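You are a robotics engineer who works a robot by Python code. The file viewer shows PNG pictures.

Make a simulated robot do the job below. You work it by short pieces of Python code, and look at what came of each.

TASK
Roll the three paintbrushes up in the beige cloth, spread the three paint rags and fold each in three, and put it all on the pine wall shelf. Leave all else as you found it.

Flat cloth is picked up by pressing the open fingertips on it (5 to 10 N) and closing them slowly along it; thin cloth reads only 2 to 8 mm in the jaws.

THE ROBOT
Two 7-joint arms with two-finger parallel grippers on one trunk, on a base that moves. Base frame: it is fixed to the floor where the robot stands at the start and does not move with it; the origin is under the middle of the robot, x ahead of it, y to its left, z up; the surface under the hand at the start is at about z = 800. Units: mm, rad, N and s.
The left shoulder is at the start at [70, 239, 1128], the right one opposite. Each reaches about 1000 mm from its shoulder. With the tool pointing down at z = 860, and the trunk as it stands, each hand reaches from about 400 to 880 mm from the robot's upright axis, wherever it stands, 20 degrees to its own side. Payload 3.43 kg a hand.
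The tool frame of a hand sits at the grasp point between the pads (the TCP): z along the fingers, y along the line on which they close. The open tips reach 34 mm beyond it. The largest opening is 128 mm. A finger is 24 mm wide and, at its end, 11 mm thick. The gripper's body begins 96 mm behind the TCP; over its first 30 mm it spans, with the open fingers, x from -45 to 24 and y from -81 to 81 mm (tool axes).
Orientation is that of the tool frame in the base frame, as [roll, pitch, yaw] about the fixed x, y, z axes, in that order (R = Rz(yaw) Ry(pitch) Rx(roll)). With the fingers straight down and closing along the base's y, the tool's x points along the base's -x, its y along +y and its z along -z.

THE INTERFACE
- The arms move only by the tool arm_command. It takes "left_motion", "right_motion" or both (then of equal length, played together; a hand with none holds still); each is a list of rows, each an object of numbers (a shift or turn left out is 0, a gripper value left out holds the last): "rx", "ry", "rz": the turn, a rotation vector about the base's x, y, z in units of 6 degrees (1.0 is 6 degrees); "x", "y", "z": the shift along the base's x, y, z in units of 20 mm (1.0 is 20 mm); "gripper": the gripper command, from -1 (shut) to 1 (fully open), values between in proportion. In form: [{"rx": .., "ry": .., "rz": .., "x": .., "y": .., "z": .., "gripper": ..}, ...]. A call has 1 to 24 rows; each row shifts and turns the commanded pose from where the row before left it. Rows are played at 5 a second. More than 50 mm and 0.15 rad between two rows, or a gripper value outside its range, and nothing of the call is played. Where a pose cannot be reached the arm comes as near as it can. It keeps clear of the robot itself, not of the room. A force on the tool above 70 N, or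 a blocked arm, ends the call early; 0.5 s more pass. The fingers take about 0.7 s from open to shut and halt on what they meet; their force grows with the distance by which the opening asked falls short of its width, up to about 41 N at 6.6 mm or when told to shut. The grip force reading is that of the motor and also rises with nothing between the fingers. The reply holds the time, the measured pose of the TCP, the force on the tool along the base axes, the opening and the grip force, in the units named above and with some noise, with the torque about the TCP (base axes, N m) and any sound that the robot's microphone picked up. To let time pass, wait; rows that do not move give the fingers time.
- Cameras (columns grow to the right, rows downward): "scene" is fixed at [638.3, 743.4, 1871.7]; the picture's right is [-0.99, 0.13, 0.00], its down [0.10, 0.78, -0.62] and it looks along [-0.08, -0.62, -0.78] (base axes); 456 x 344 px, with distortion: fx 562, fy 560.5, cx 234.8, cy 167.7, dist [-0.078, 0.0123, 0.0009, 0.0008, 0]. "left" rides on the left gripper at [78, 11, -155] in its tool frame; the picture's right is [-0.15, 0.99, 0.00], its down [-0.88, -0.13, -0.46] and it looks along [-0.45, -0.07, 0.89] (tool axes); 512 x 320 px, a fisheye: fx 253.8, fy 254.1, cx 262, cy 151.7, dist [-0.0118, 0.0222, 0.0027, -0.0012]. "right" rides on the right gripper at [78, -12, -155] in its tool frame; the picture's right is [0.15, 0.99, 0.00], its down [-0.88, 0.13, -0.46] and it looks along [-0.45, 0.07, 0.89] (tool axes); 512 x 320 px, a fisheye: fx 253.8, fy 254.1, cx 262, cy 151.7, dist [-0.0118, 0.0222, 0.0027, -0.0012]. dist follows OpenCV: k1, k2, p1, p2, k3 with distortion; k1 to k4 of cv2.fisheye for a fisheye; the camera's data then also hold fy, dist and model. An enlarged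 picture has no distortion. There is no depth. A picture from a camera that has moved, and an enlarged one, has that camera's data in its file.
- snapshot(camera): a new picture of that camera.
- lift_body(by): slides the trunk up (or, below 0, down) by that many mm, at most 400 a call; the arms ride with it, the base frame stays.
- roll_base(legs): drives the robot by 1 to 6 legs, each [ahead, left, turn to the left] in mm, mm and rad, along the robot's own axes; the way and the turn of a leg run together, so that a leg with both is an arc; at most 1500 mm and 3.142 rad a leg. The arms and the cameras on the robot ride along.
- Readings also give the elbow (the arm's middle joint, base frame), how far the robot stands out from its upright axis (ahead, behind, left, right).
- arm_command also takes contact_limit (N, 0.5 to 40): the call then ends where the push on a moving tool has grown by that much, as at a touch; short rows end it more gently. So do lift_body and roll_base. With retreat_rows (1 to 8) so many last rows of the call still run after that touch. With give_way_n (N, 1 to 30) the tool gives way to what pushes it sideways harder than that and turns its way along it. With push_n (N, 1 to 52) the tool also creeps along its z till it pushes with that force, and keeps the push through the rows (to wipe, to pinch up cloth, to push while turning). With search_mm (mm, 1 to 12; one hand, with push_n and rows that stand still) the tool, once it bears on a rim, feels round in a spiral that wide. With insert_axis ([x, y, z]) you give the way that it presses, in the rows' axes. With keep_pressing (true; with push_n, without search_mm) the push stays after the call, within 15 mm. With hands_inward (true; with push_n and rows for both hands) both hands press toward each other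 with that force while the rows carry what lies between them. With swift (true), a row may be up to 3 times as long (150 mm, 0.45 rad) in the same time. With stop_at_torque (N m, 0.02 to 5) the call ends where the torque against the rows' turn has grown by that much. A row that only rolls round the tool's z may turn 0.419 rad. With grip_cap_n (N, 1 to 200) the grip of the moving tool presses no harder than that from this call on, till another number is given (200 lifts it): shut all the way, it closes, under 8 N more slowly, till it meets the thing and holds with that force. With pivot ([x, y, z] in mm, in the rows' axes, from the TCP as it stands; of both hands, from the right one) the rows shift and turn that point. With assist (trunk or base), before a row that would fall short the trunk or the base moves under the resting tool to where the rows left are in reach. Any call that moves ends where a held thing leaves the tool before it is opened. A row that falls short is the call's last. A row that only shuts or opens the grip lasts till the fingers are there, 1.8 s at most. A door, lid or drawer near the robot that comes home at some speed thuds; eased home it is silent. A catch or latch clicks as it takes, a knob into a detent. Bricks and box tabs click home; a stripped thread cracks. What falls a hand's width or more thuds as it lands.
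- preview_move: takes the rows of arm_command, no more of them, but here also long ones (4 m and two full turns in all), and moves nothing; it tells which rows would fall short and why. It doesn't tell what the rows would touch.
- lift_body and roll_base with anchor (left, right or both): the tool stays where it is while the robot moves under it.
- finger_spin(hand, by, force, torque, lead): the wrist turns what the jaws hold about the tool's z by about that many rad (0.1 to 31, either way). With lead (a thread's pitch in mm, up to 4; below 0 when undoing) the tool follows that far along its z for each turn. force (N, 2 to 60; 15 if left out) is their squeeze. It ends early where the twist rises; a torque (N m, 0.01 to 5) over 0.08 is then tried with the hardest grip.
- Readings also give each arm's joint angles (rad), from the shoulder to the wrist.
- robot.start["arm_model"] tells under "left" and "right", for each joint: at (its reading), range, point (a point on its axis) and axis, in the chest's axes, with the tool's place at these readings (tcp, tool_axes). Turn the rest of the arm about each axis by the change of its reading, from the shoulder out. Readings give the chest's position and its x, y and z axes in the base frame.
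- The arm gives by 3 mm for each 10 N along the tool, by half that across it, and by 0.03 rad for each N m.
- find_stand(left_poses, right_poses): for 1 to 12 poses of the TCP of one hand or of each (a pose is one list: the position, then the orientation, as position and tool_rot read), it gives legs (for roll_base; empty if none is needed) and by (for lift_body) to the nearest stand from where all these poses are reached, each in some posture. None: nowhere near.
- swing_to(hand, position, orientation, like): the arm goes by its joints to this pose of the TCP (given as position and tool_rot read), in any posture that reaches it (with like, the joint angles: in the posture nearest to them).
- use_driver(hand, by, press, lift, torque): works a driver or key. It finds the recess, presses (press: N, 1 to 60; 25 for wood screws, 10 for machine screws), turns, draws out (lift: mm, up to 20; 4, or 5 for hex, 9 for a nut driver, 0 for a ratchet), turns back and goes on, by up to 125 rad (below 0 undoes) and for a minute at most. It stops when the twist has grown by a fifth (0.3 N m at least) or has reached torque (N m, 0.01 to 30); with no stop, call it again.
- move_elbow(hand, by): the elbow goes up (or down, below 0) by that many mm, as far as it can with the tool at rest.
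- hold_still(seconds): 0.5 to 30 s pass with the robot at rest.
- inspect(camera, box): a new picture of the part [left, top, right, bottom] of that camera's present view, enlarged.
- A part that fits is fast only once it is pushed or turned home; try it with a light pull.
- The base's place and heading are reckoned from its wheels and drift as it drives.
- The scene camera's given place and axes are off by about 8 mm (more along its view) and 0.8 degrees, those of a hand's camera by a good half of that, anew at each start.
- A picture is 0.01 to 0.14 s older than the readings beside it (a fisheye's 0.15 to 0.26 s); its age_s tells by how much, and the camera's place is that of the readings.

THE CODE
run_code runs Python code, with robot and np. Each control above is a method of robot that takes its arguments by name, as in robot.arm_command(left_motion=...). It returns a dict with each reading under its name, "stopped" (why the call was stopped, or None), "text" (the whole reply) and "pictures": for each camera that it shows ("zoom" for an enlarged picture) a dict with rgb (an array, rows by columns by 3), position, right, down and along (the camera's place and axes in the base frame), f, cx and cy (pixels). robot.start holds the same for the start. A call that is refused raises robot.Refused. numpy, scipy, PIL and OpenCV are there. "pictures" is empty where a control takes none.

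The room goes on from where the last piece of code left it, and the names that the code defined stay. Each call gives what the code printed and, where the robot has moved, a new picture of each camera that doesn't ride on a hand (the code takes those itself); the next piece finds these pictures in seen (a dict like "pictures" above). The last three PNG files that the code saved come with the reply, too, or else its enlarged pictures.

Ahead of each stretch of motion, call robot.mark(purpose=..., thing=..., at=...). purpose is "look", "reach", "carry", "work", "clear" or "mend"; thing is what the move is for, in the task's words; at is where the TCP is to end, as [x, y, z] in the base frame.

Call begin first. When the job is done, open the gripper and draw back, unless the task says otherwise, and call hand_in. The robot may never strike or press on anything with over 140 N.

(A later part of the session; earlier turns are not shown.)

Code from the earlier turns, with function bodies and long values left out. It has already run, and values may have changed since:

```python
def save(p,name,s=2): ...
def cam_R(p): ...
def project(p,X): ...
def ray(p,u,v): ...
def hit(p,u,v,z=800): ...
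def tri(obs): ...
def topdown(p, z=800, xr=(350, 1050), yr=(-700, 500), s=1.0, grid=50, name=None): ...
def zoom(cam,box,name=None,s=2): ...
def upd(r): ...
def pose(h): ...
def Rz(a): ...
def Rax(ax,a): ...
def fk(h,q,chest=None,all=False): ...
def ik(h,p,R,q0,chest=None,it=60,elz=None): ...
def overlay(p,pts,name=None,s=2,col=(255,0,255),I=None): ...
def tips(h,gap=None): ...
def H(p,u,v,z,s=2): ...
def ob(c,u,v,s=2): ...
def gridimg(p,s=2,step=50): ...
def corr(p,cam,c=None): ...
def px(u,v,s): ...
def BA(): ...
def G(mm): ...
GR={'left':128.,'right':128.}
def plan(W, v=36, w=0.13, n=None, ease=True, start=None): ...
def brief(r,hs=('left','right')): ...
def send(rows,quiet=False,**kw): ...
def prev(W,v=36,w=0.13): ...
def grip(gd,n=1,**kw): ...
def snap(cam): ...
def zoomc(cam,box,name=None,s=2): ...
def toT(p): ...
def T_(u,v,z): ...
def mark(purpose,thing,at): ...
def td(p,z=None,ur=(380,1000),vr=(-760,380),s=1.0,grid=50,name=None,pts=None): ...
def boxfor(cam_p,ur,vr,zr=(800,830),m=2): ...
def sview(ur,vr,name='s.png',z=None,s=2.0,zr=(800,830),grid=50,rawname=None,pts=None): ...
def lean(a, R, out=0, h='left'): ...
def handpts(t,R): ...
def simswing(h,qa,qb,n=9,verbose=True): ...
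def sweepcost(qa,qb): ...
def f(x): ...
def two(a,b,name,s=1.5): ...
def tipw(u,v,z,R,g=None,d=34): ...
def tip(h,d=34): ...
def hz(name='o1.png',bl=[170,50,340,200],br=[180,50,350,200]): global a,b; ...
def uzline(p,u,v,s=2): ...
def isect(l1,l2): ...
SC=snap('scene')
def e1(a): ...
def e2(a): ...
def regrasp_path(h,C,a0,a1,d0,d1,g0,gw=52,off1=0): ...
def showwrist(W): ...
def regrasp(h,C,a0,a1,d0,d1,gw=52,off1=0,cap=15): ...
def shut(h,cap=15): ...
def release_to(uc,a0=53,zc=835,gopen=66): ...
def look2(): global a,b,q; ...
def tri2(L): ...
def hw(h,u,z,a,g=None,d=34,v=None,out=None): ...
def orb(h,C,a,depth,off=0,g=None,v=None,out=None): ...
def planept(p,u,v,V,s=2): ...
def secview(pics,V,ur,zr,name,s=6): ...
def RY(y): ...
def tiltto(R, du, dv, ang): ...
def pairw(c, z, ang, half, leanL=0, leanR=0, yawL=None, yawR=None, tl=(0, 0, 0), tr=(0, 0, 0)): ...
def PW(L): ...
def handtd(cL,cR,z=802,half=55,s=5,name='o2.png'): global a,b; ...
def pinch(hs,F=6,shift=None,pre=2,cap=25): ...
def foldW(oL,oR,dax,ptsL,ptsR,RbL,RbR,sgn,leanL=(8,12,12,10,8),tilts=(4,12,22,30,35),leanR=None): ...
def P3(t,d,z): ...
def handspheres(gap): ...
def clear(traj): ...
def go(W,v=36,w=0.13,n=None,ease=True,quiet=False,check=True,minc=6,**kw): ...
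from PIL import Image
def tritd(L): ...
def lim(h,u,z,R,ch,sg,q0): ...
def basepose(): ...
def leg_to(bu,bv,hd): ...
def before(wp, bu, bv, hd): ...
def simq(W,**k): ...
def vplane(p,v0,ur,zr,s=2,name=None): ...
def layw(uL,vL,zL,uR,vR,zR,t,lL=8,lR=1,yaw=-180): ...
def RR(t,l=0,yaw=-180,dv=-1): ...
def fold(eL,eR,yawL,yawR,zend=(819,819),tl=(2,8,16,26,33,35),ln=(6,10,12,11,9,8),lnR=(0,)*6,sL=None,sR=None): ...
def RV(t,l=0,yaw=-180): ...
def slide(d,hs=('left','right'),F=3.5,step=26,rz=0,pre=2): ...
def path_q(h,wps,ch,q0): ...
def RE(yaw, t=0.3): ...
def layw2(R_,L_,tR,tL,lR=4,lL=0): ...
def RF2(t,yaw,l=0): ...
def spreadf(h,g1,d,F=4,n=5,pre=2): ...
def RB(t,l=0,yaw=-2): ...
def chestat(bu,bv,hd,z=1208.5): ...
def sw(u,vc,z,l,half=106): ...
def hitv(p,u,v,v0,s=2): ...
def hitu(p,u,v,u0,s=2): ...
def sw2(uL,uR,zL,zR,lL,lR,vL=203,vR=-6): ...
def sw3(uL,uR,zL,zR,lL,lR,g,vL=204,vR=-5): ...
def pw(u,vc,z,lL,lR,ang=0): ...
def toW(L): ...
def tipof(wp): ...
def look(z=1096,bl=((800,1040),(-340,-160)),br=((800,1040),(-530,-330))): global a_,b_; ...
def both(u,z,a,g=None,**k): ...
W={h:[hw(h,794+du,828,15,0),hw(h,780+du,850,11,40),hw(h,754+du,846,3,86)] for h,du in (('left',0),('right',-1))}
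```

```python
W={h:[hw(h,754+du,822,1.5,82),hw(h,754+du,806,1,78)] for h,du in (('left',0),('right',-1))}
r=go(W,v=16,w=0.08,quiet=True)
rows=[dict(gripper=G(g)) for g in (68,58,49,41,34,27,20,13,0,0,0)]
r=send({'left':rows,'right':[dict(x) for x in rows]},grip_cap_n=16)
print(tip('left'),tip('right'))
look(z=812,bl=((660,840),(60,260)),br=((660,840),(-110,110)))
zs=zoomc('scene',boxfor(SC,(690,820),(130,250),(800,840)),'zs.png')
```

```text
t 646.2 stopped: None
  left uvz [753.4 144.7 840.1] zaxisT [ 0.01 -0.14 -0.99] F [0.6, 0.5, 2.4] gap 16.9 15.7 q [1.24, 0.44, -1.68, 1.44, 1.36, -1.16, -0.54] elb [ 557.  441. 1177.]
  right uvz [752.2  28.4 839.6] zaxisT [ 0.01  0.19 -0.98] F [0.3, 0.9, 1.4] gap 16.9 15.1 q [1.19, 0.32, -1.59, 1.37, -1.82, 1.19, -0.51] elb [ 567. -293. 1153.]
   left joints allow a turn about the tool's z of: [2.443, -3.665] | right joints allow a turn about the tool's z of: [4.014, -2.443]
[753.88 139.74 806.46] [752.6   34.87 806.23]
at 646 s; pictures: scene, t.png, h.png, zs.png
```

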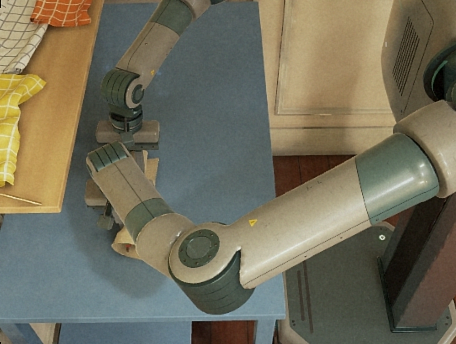

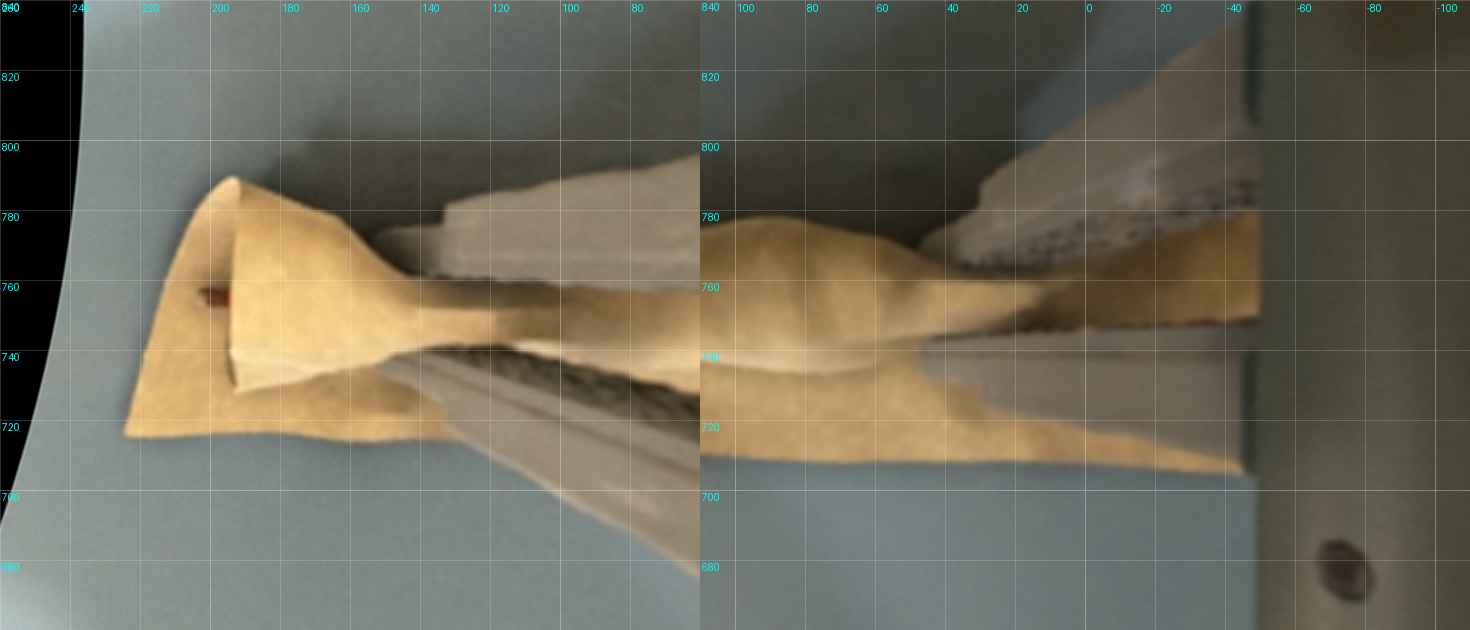

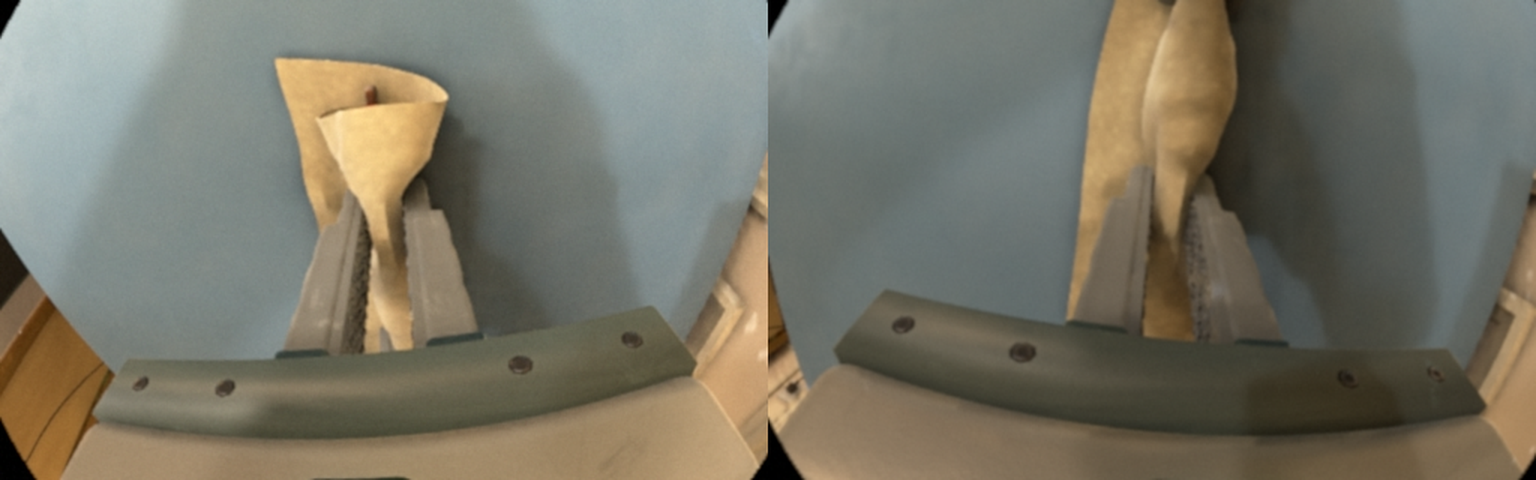

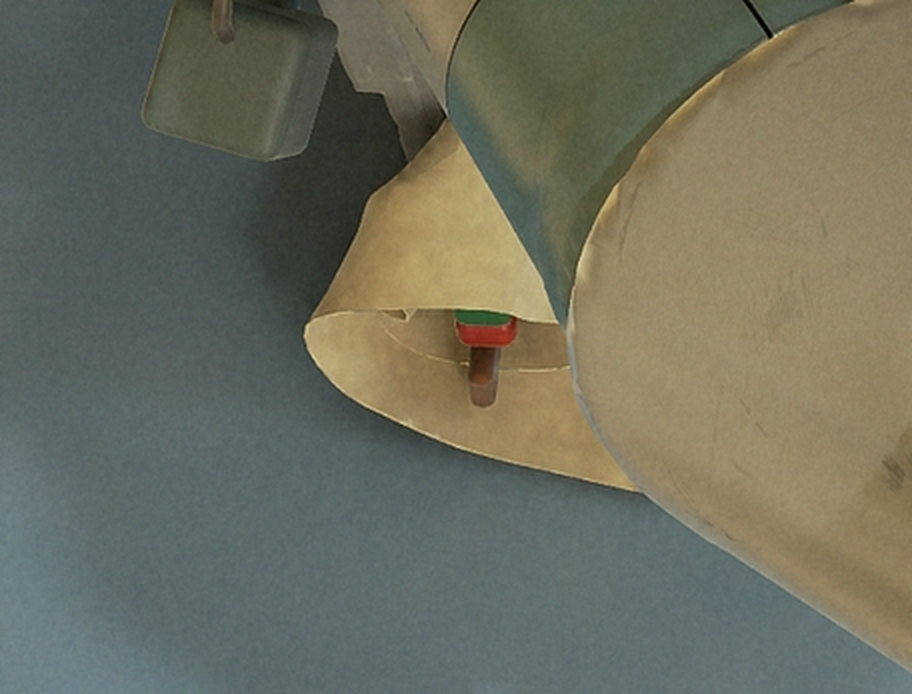

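```python
W={h:[hw(h,750+du,822,1,0),hw(h,730+du,860,1,0),hw(h,712+du,900,1,0)] for h,du in (('left',0),('right',-1))}
mark('carry','beige cloth roll',hw('left',870,1096,0)[0])
r=go(W,v=14,w=0.08)
print(tip('left'),tip('right'))
look(z=910,bl=((620,800),(60,260)),br=((620,800),(-110,110)))
zs=zoomc('scene',boxfor(SC,(640,790),(-110,250),(820,950)),'zs.png')
```

```text
clearance {'hands': (15, 1), 'shelf': (14, 0), 'table': (125, 0), 'wall': (635, 0)}
t 648.6 stopped: None
  left uvz [711.  145.1 932.9] zaxisT [ 0.02 -0.14 -0.99] F [1.2, 0.3, -0.8] gap 16.9 14.9 q [1.36, 0.53, -1.65, 1.73, 1.39, -1.28, -0.36] elb [ 556.  477. 1228.]
  right uvz [710.   28.5 932.9] zaxisT [ 0.02  0.19 -0.98] F [-1.2, 1.2, 0.8] gap 16.6 14.9 q [1.3, 0.4, -1.56, 1.66, -1.8, 1.31, -0.31] elb [ 571. -328. 1199.]
   left joints allow a turn about the tool's z of: [2.618, -3.491] | right joints allow a turn about the tool's z of: [3.665, -2.618]
[711.75 140.41 899.23] [710.72  34.96 899.52]
at 649 s; pictures: scene, t.png, h.png, zs.png
```

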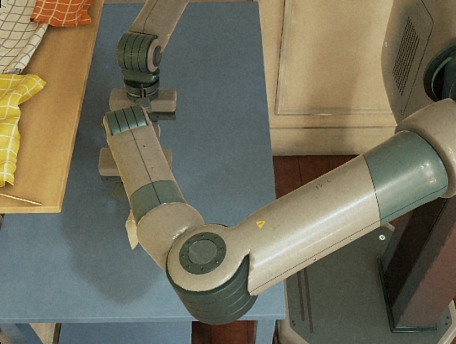

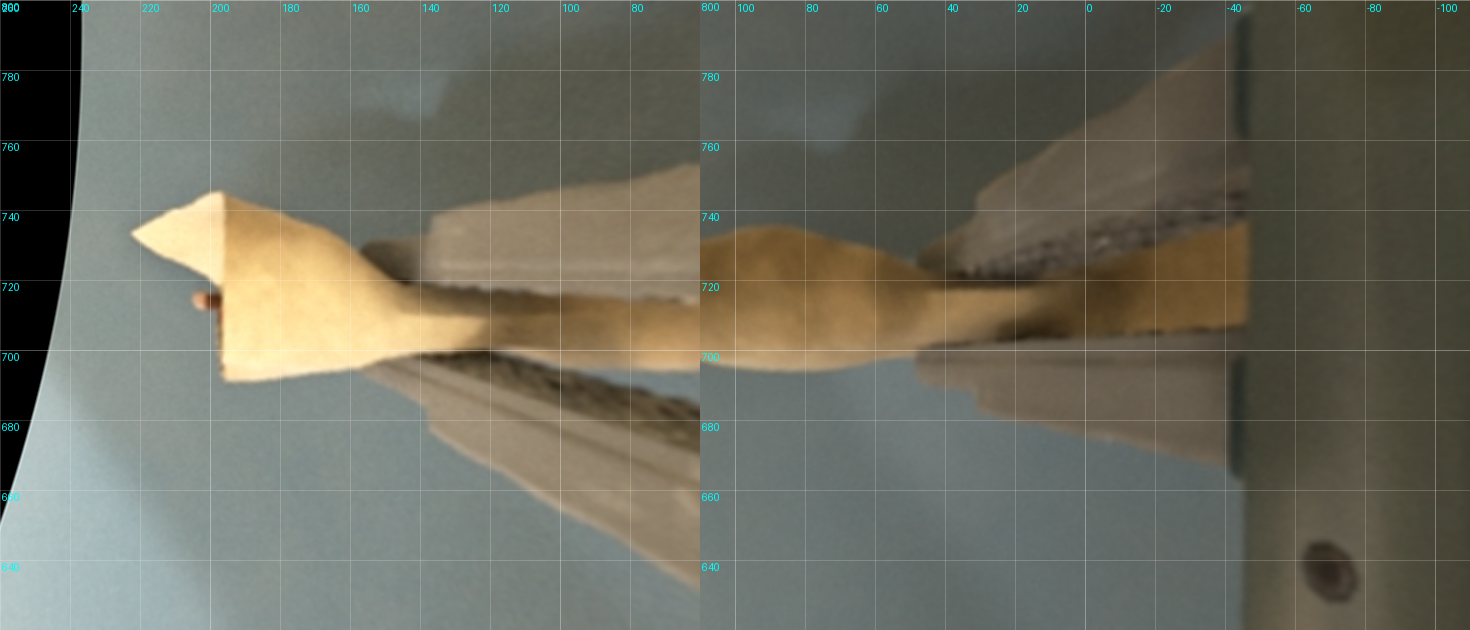

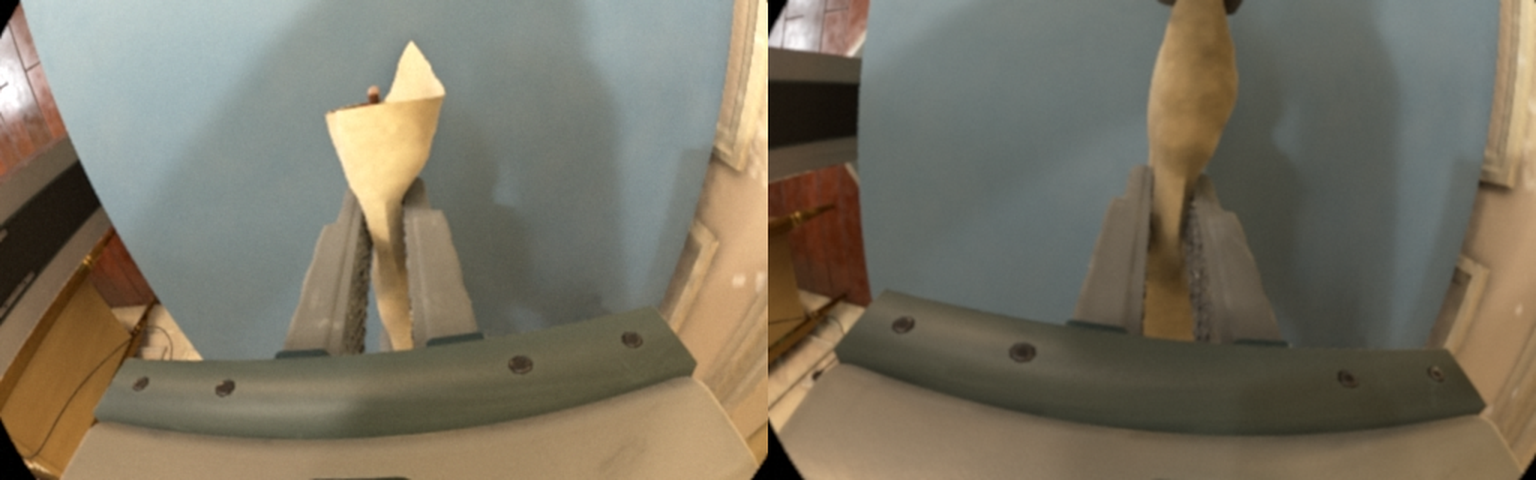

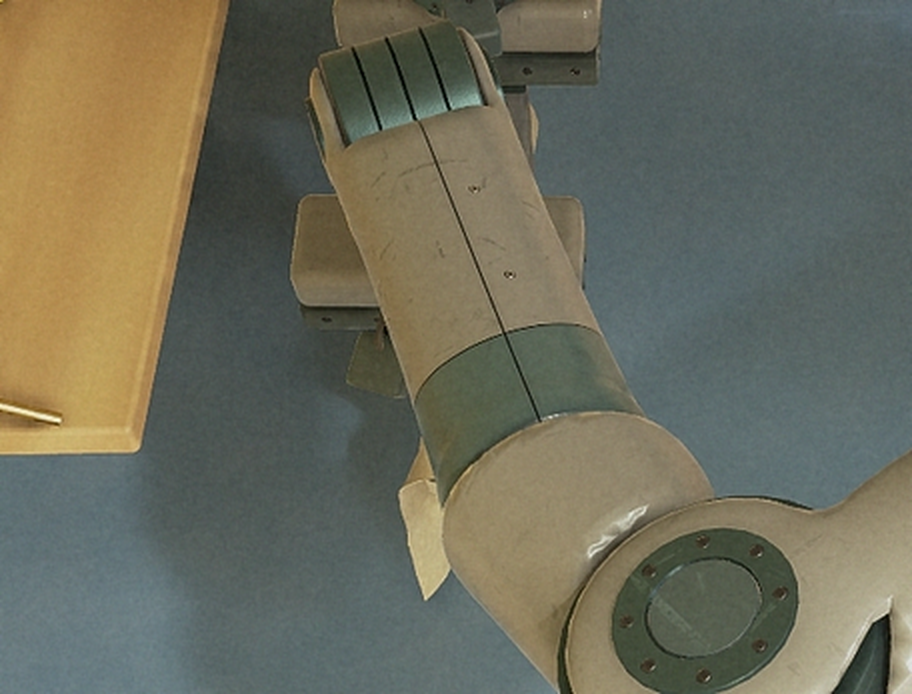

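```python
P=[(705,990,1),(706,1075,1),(730,1112,2),(785,1120,3),(845,1114,4),(885,1106,4)]
W={h:[hw(h,u+du,z,l,0) for u,z,l in P] for h,du in (('left',0),('right',0))}
simq(W,v=20)
r=go(W,v=20,w=0.08)
print(tip('left'),tip('right'))
look(z=1100,bl=((790,970),(60,260)),br=((790,970),(-110,110)))
zs=zoomc('scene',boxfor(SC,(810,950),(-110,260),(1090,1140)),'zs.png')
```

```text
{'hands': (14, 1), 'shelf': (31, 0), 'table': (218, 0), 'wall': (635, 2)} 21 {'left': {'err': np.float64(0.0), 'elv': (np.float64(381.0), np.float64(486.0)), 'elzmin': np.float64(1226.0), 'q': [1.64, 0.29, -1.51, 1.04, 1.64, -1.53, -0.83]}, 'right': {'err': np.float64(0.0), 'elv': (np.float64(-333.0), np.float64(-229.0)), 'elzmin': np.float64(1198.0), 'q': [1.59, 0.17, -1.41, 0.96, -1.56, 1.53, -0.79]}}
clearance {'hands': (14, 1), 'shelf': (31, 0), 'table': (218, 0), 'wall': (635, 2)}
t 653.9 stopped: None
  left uvz [ 882.6  145.4 1140.5] zaxisT [ 0.06 -0.14 -0.99] F [0.7, 0.9, 0.2] gap 16.9 15.5 q [1.64, 0.3, -1.5, 1.06, 1.64, -1.53, -0.82] elb [ 595.  385. 1341.]
  right uvz [ 882.    29.4 1141. ] zaxisT [ 0.07  0.19 -0.98] F [-2.7, 0.6, 4.2] gap 16.6 14.2 q [1.6, 0.18, -1.41, 0.99, -1.56, 1.53, -0.76] elb [ 606. -235. 1327.]
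   left joints allow a turn about the tool's z of: [2.094, -3.84] | right joints allow a turn about the tool's z of: [3.665, -2.094]
[ 884.77  140.6  1106.91] [ 884.4    35.73 1107.69]
at 654 s; pictures: scene, t.png, h.png, zs.png
```

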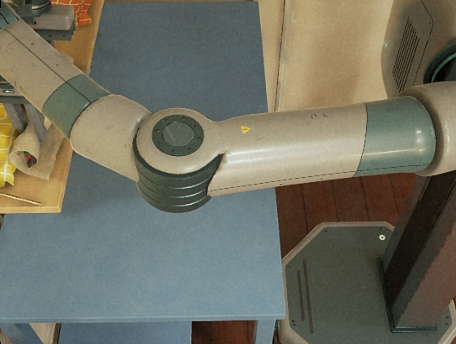

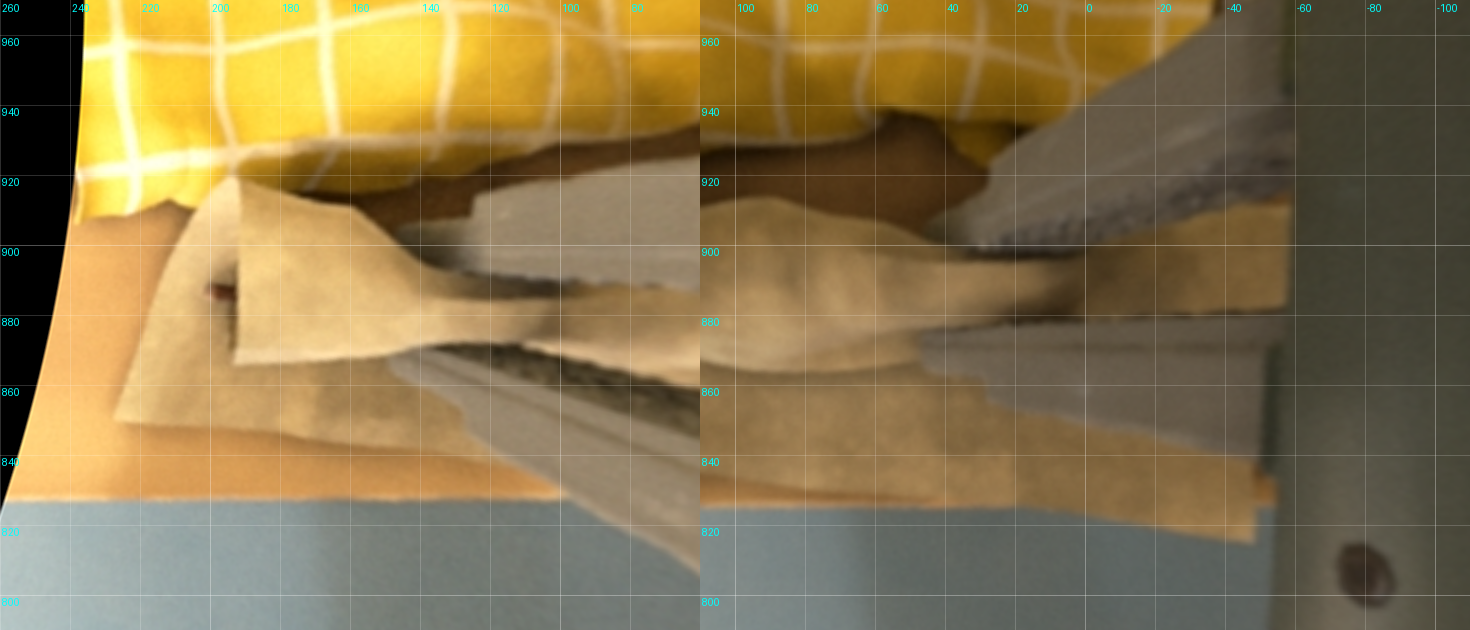

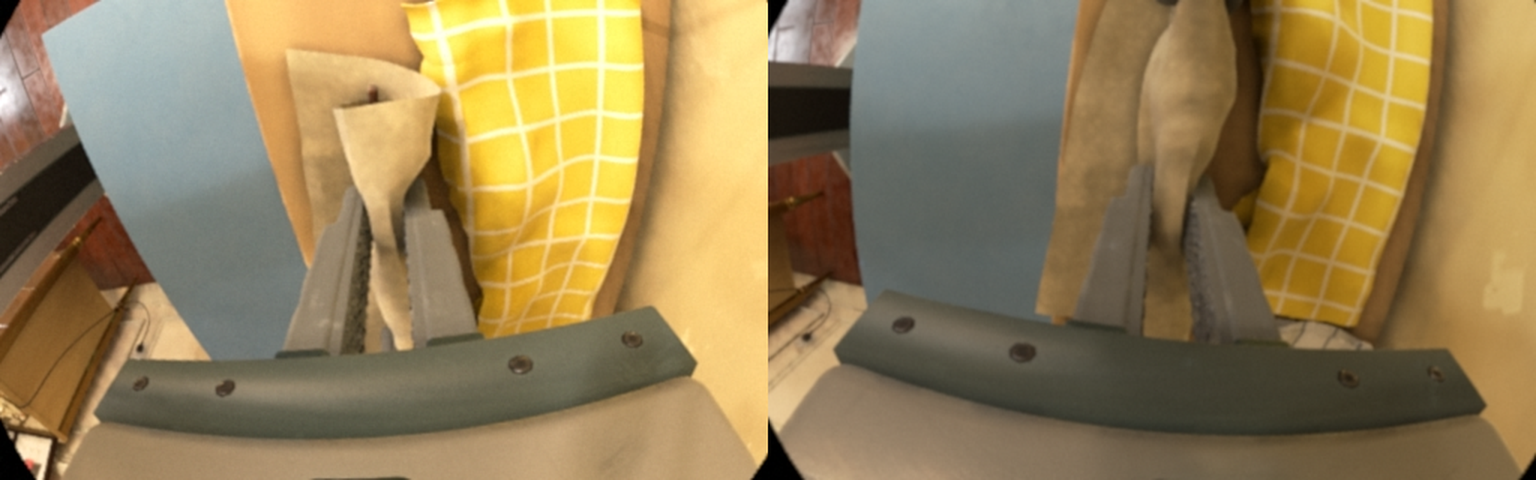

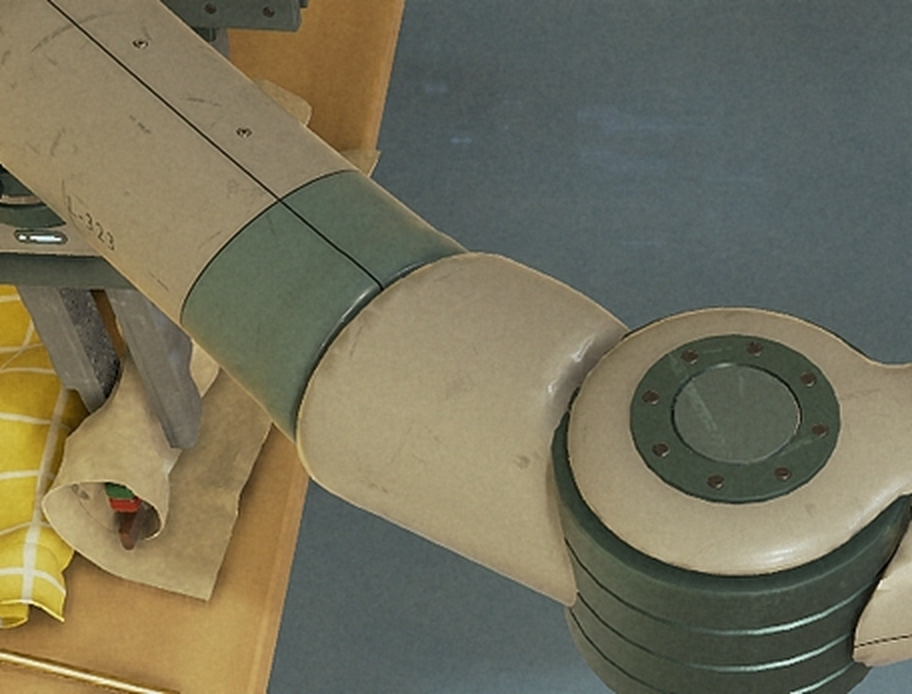

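```python
W={h:[hw(h,887,1099,9,0)] for h in ('left','right')}
r=go(W,v=4,w=0.04,contact_limit=6)
print(tip('left'),tip('right'))
look(z=1100,bl=((790,970),(60,260)),br=((790,970),(-110,110)))
zs=zoomc('scene',boxfor(SC,(810,950),(-110,260),(1090,1140)),'zs.png')
```

```text
clearance {'hands': (14, 1), 'shelf': (117, 4), 'table': (406, 4), 'wall': (635, 3)}
t 655.2 stopped: stopped in row 4 (right hand): the force on the tool changed by as much as was asked; the commanded pose now lies on the row's line, as far along as the tool got
  left uvz [ 882.8  144.9 1136.3] zaxisT [ 0.11 -0.14 -0.98] F [0.7, 1.3, 0.1] gap 16.9 15.1 q [1.63, 0.33, -1.5, 1.12, 1.61, -1.5, -0.77] elb [ 593.  394. 1337.]
  right uvz [ 882.3   29.2 1141. ] zaxisT [ 0.11  0.19 -0.98] F [-1.7, 1.2, 3.5] gap 16.6 14.5 q [1.6, 0.2, -1.42, 1.05, -1.59, 1.5, -0.73] elb [ 605. -244. 1327.]
   left joints allow a turn about the tool's z of: [2.094, -3.84] | right joints allow a turn about the tool's z of: [3.665, -2.094] | stopped in row 4 (right hand): the force on the tool changed by as much as was asked; the commanded pose now lies on the row's line, as far along as the tool got
[ 886.46  140.11 1102.84] [ 886.08   35.5  1107.8 ]
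at 655 s; pictures: scene, t.png, h.png, zs.png
```

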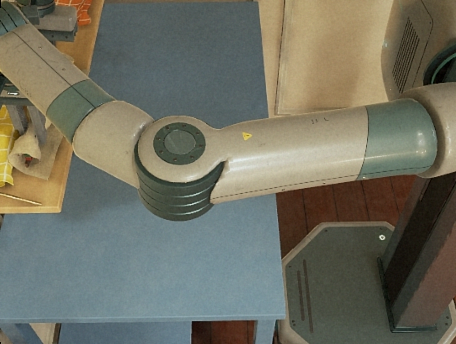

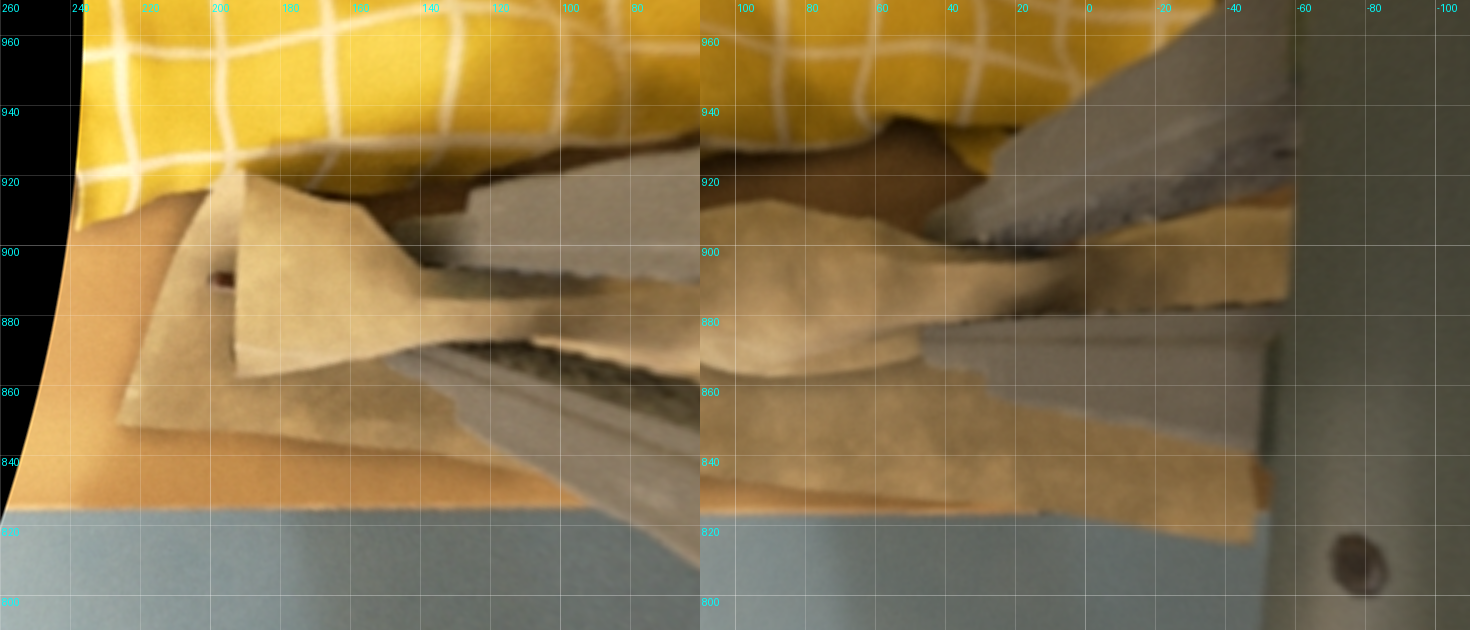

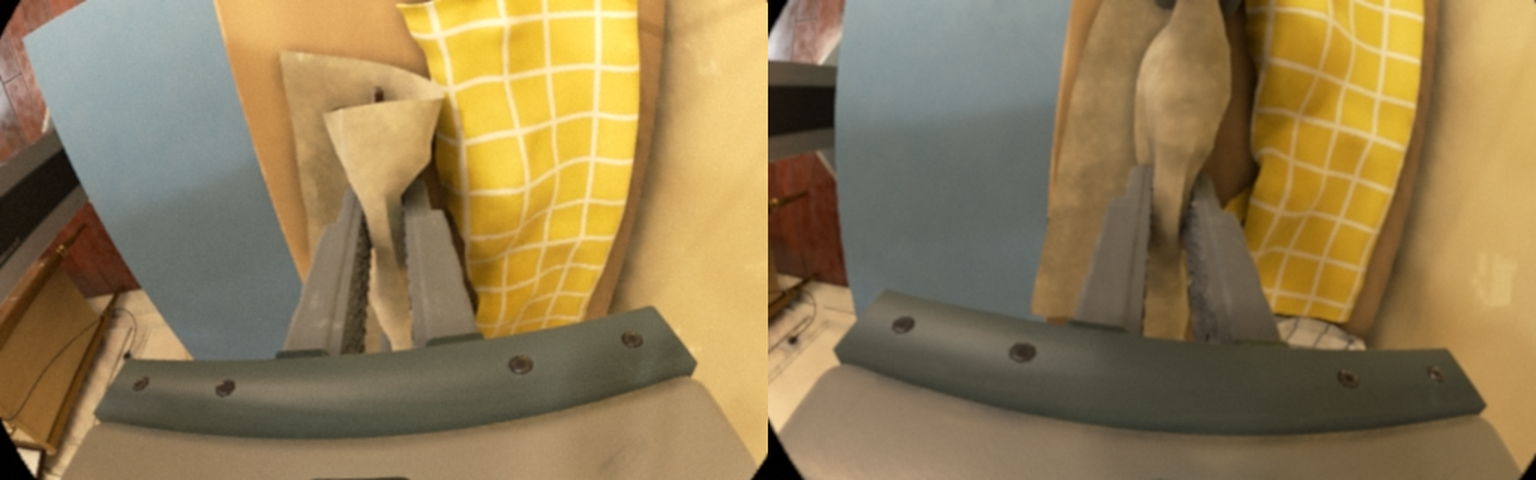

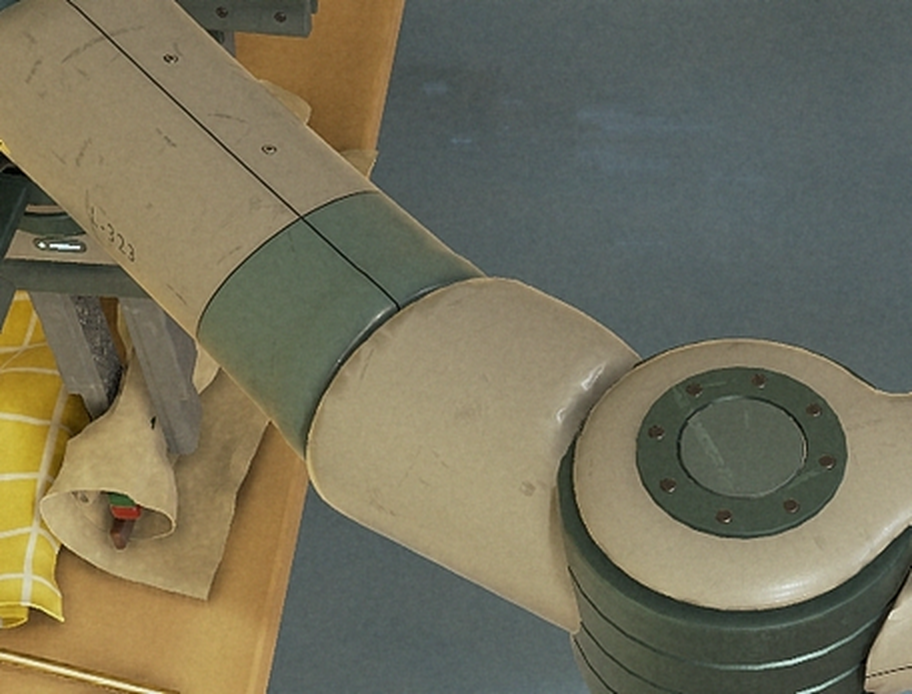

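```python
W={'left':[hw('left',885,1100,6,22),hw('left',880,1100,5,36),hw('left',871,1101,3,64)],
   'right':[hw('right',884.5,1107.5,6,22),hw('right',880,1107,5,36),hw('right',871,1107,3,64)]}
mark('clear','beige cloth roll',hw('left',871,1101,3)[0])
GR['left']=GR['right']=17
r=go(W,v=2.2,w=0.04,grip_cap_n=200)
print(tip('left'),tip('right'))
look(z=1100,bl=((790,970),(60,260)),br=((790,970),(-110,110)))
zs=zoomc('scene',boxfor(SC,(810,950),(-110,260),(1090,1140)),'zs.png')
```

```text
clearance {'hands': (17, 1), 'shelf': (127, 2), 'table': (417, 2), 'wall': (635, 2)}
t 658.3 stopped: None
  left uvz [ 869.   145.1 1134.9] zaxisT [ 0.05 -0.14 -0.99] F [0.5, 0.2, -0.4] gap 64.0 0.1 q [1.63, 0.33, -1.49, 1.13, 1.64, -1.54, -0.77] elb [ 593.  396. 1336.]
  right uvz [ 869.3   28.2 1139. ] zaxisT [ 0.04  0.19 -0.98] F [0.6, 1.2, 0.9] gap 63.7 0.1 q [1.6, 0.2, -1.41, 1.04, -1.54, 1.55, -0.73] elb [ 605. -244. 1325.]
   left joints allow a turn about the tool's z of: [2.094, -3.84] | right joints allow a turn about the tool's z of: [3.665, -2.269]
[ 870.81  140.35 1101.29] [ 870.85   34.8  1105.67]
at 658 s; pictures: scene, t.png, h.png, zs.png
```

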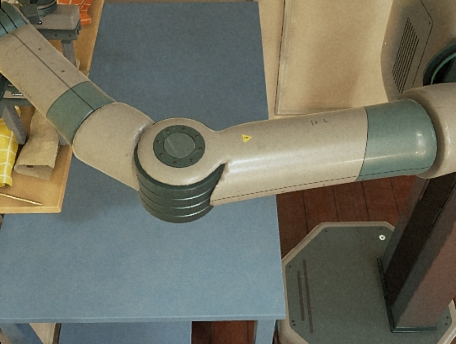

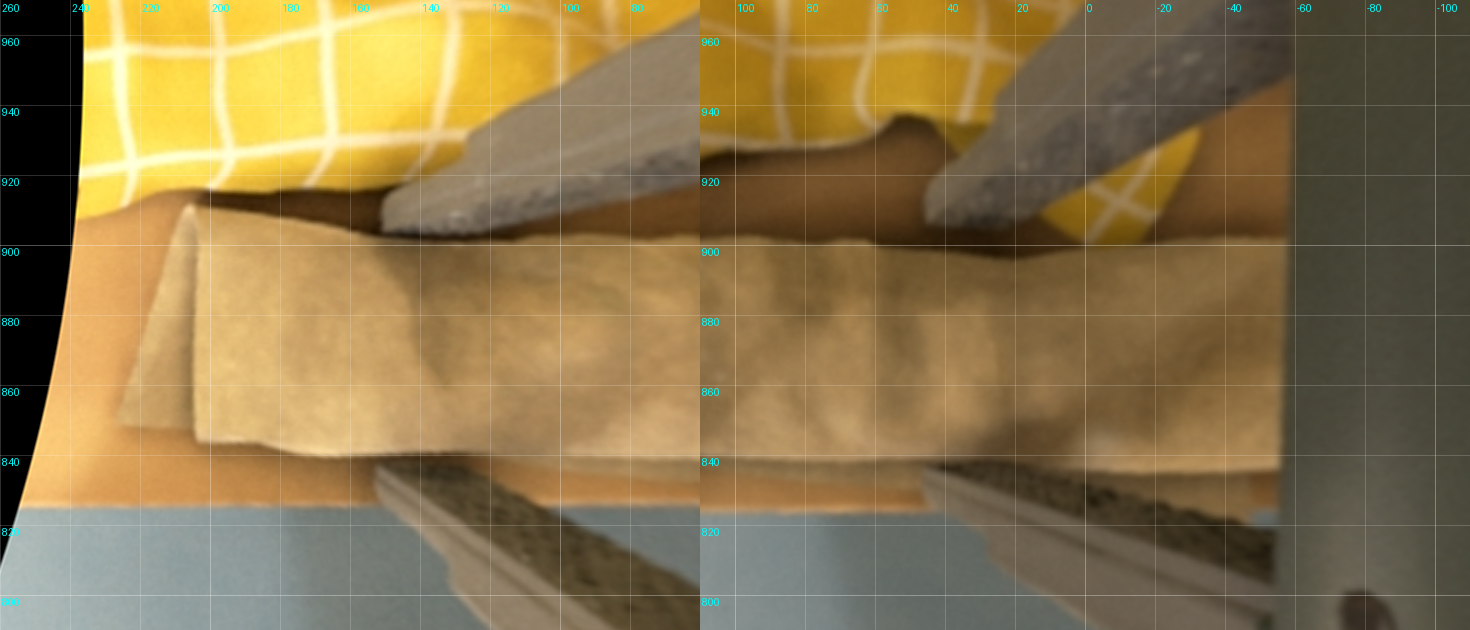

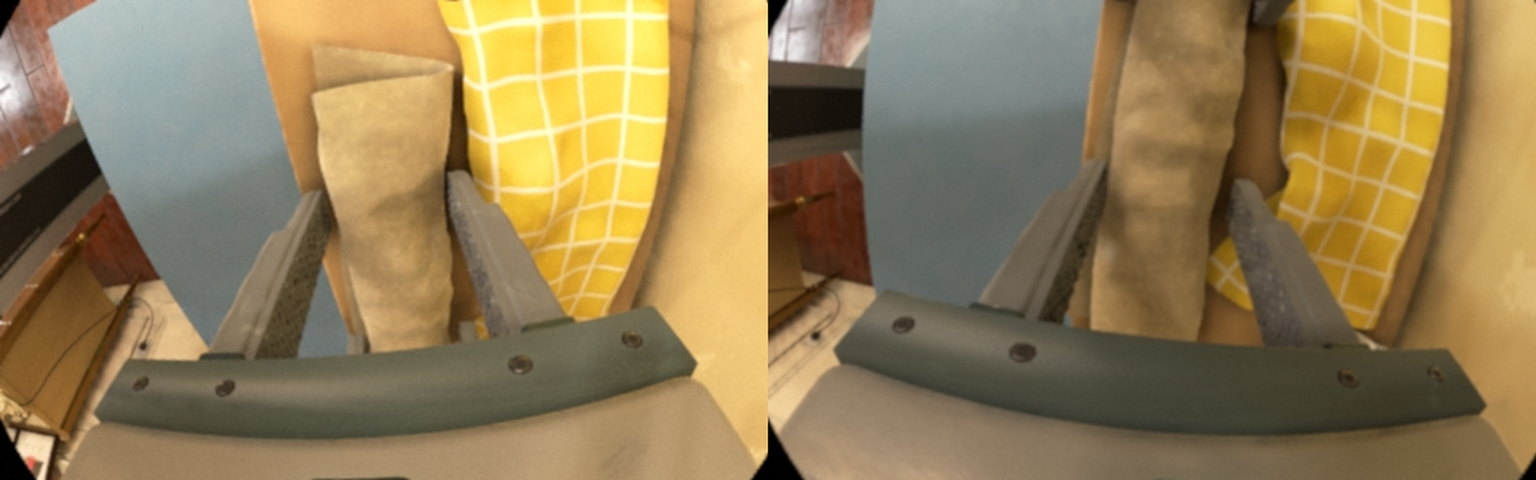

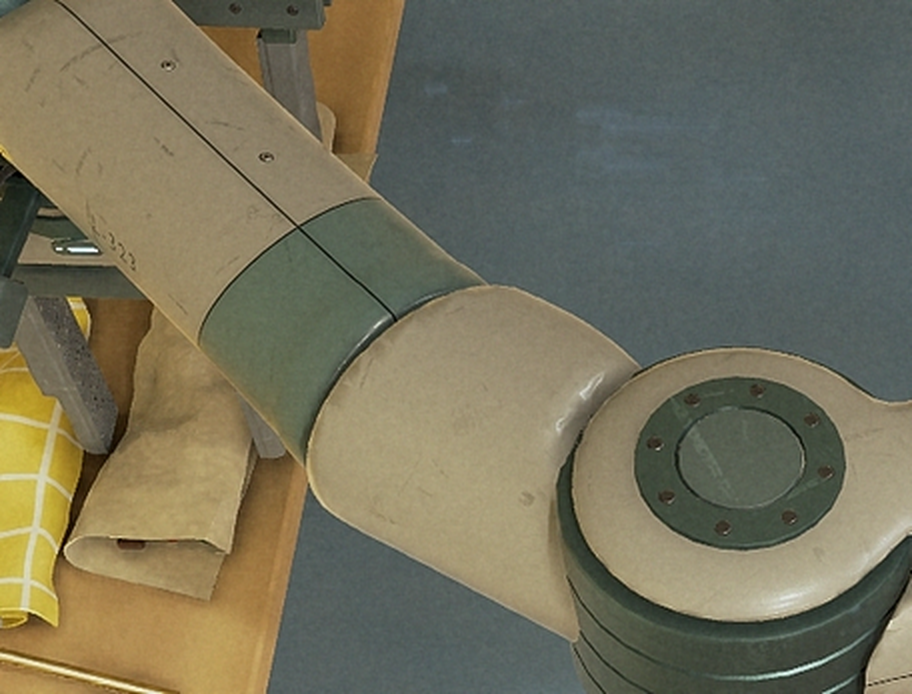

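```python
W={'left':[hw('left',868,1105,3,76),hw('left',866,1145,4,82),hw('left',830,1195,9,100,v=150,out=5),hw('left',740,1215,16,110,v=150,out=0)],
   'right':[hw('right',868,1109,3,76),hw('right',866,1147,4,82),hw('right',830,1195,9,100,v=-20,out=7),hw('right',750,1215,16,110,v=-160,out=0)]}
mark('clear','beige cloth roll',W['left'][-1][0])
r=go(W,v=22,w=0.08)
a_=snap('left'); b_=snap('right')
i1=td(a_,1098,(790,1090),(-200,300),2.0,50); i2=td(b_,1098,(790,1090),(-540,-40),2.0,50)
Image.fromarray(np.vstack([np.array(i1),np.array(i2)])).save('t.png')
Image.fromarray(np.hstack([a_['raw']['rgb'],b_['raw']['rgb']])).resize((1536,480),Image.LANCZOS).save('h.png')
zs=zoomc('scene',[0,0,120,220],'zs.png')
```

```text
clearance {'hands': (15, 3), 'shelf': (131, 0), 'table': (422, 0), 'wall': (492, 15)}
t 662.9 stopped: None
  left uvz [ 730.1  149.8 1247.8] zaxisT [ 0.27  0.   -0.96] F [-0.2, 0.2, 0.5] gap 110.0 0.0 q [1.85, 0.5, -1.49, 1.81, 1.59, -1.65, -0.26] elb [ 554.  465. 1419.]
  right uvz [ 740.5 -159.1 1248. ] zaxisT [ 0.27 -0.   -0.96] F [0.3, 1.5, 0.9] gap 109.7 0.0 q [1.78, 0.71, -1.39, 1.84, -1.59, 1.72, -0.44] elb [ 516. -445. 1385.]
   left joints allow a turn about the tool's z of: [2.618, -3.142] | right joints allow a turn about the tool's z of: [3.316, -2.443]
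at 663 s; pictures: scene, t.png, h.png, zs.png
```

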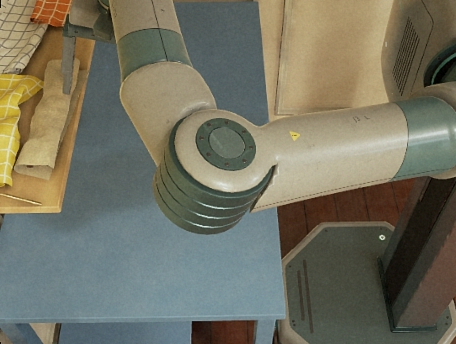

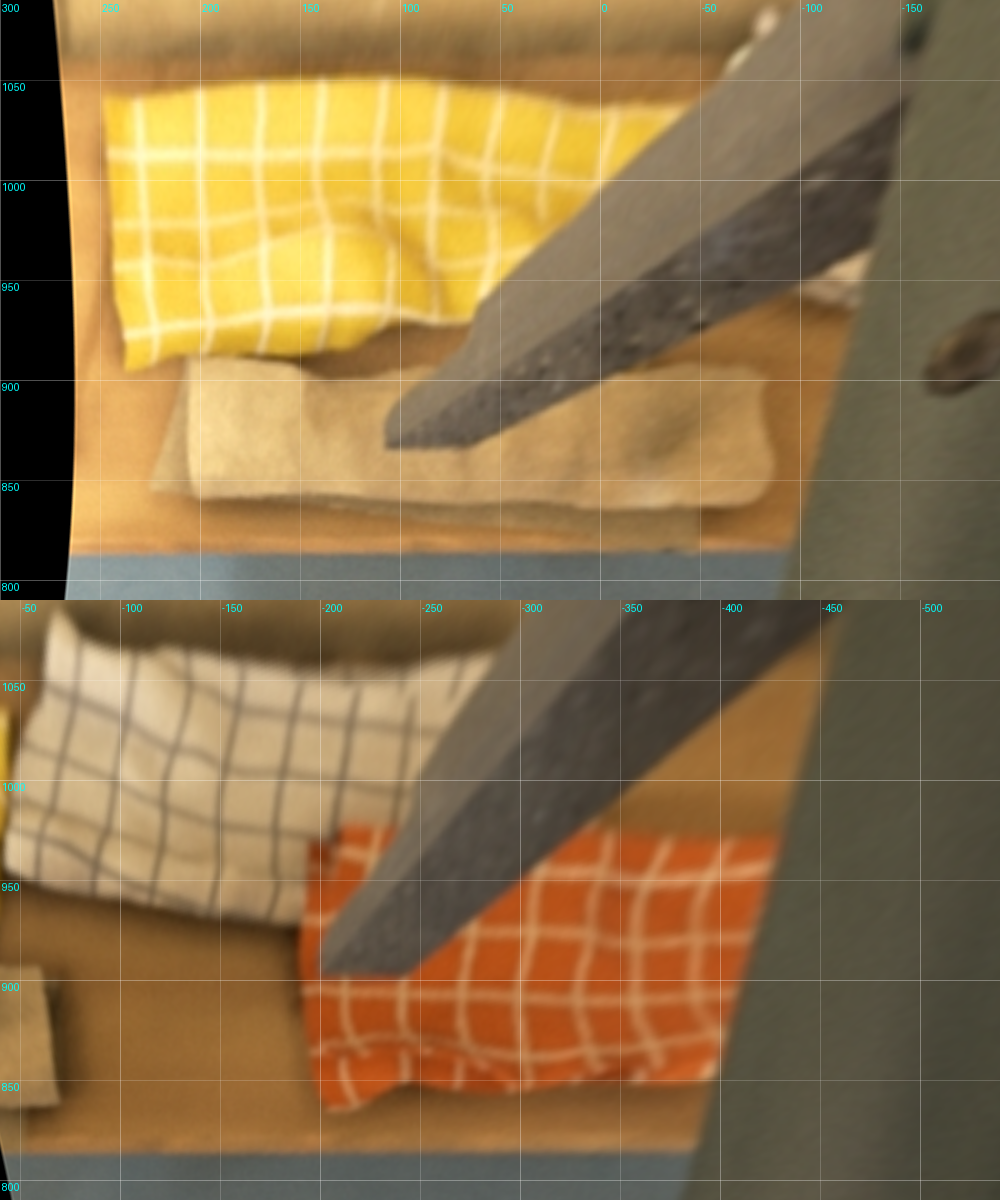

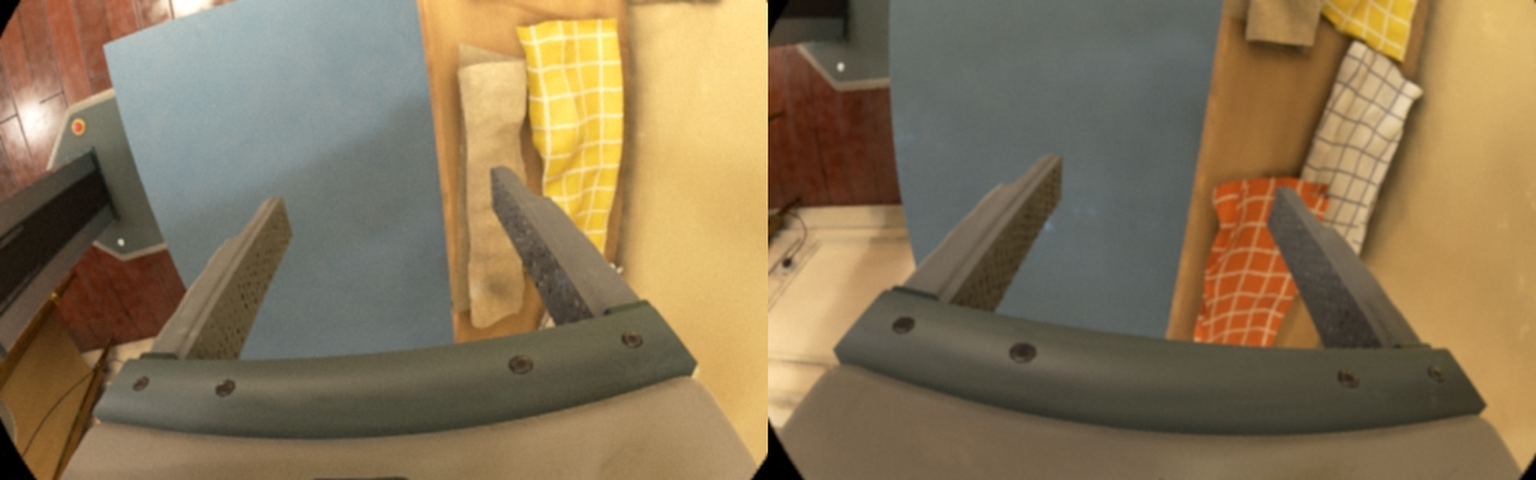

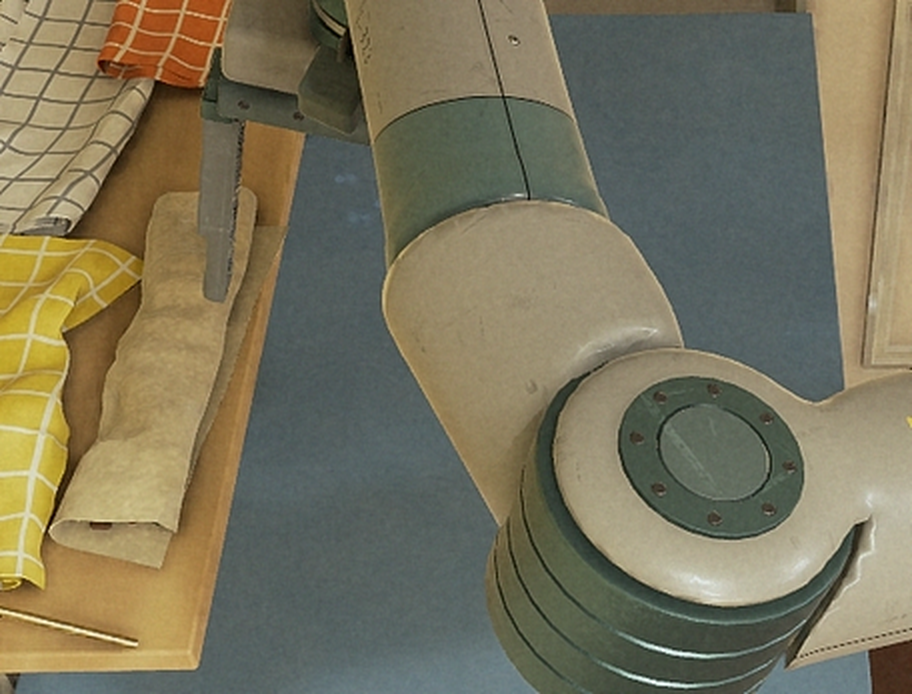

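```python
z1=zoomc('scene',[8,155,68,195],'z1.png')
z2=zoomc('left',[290,0,430,230],'z2.png')
z3=zoomc('right',[270,0,450,235],'z3.png')
```

```text
at 663 s; pictures: z1.png, z2.png, z3.png
```

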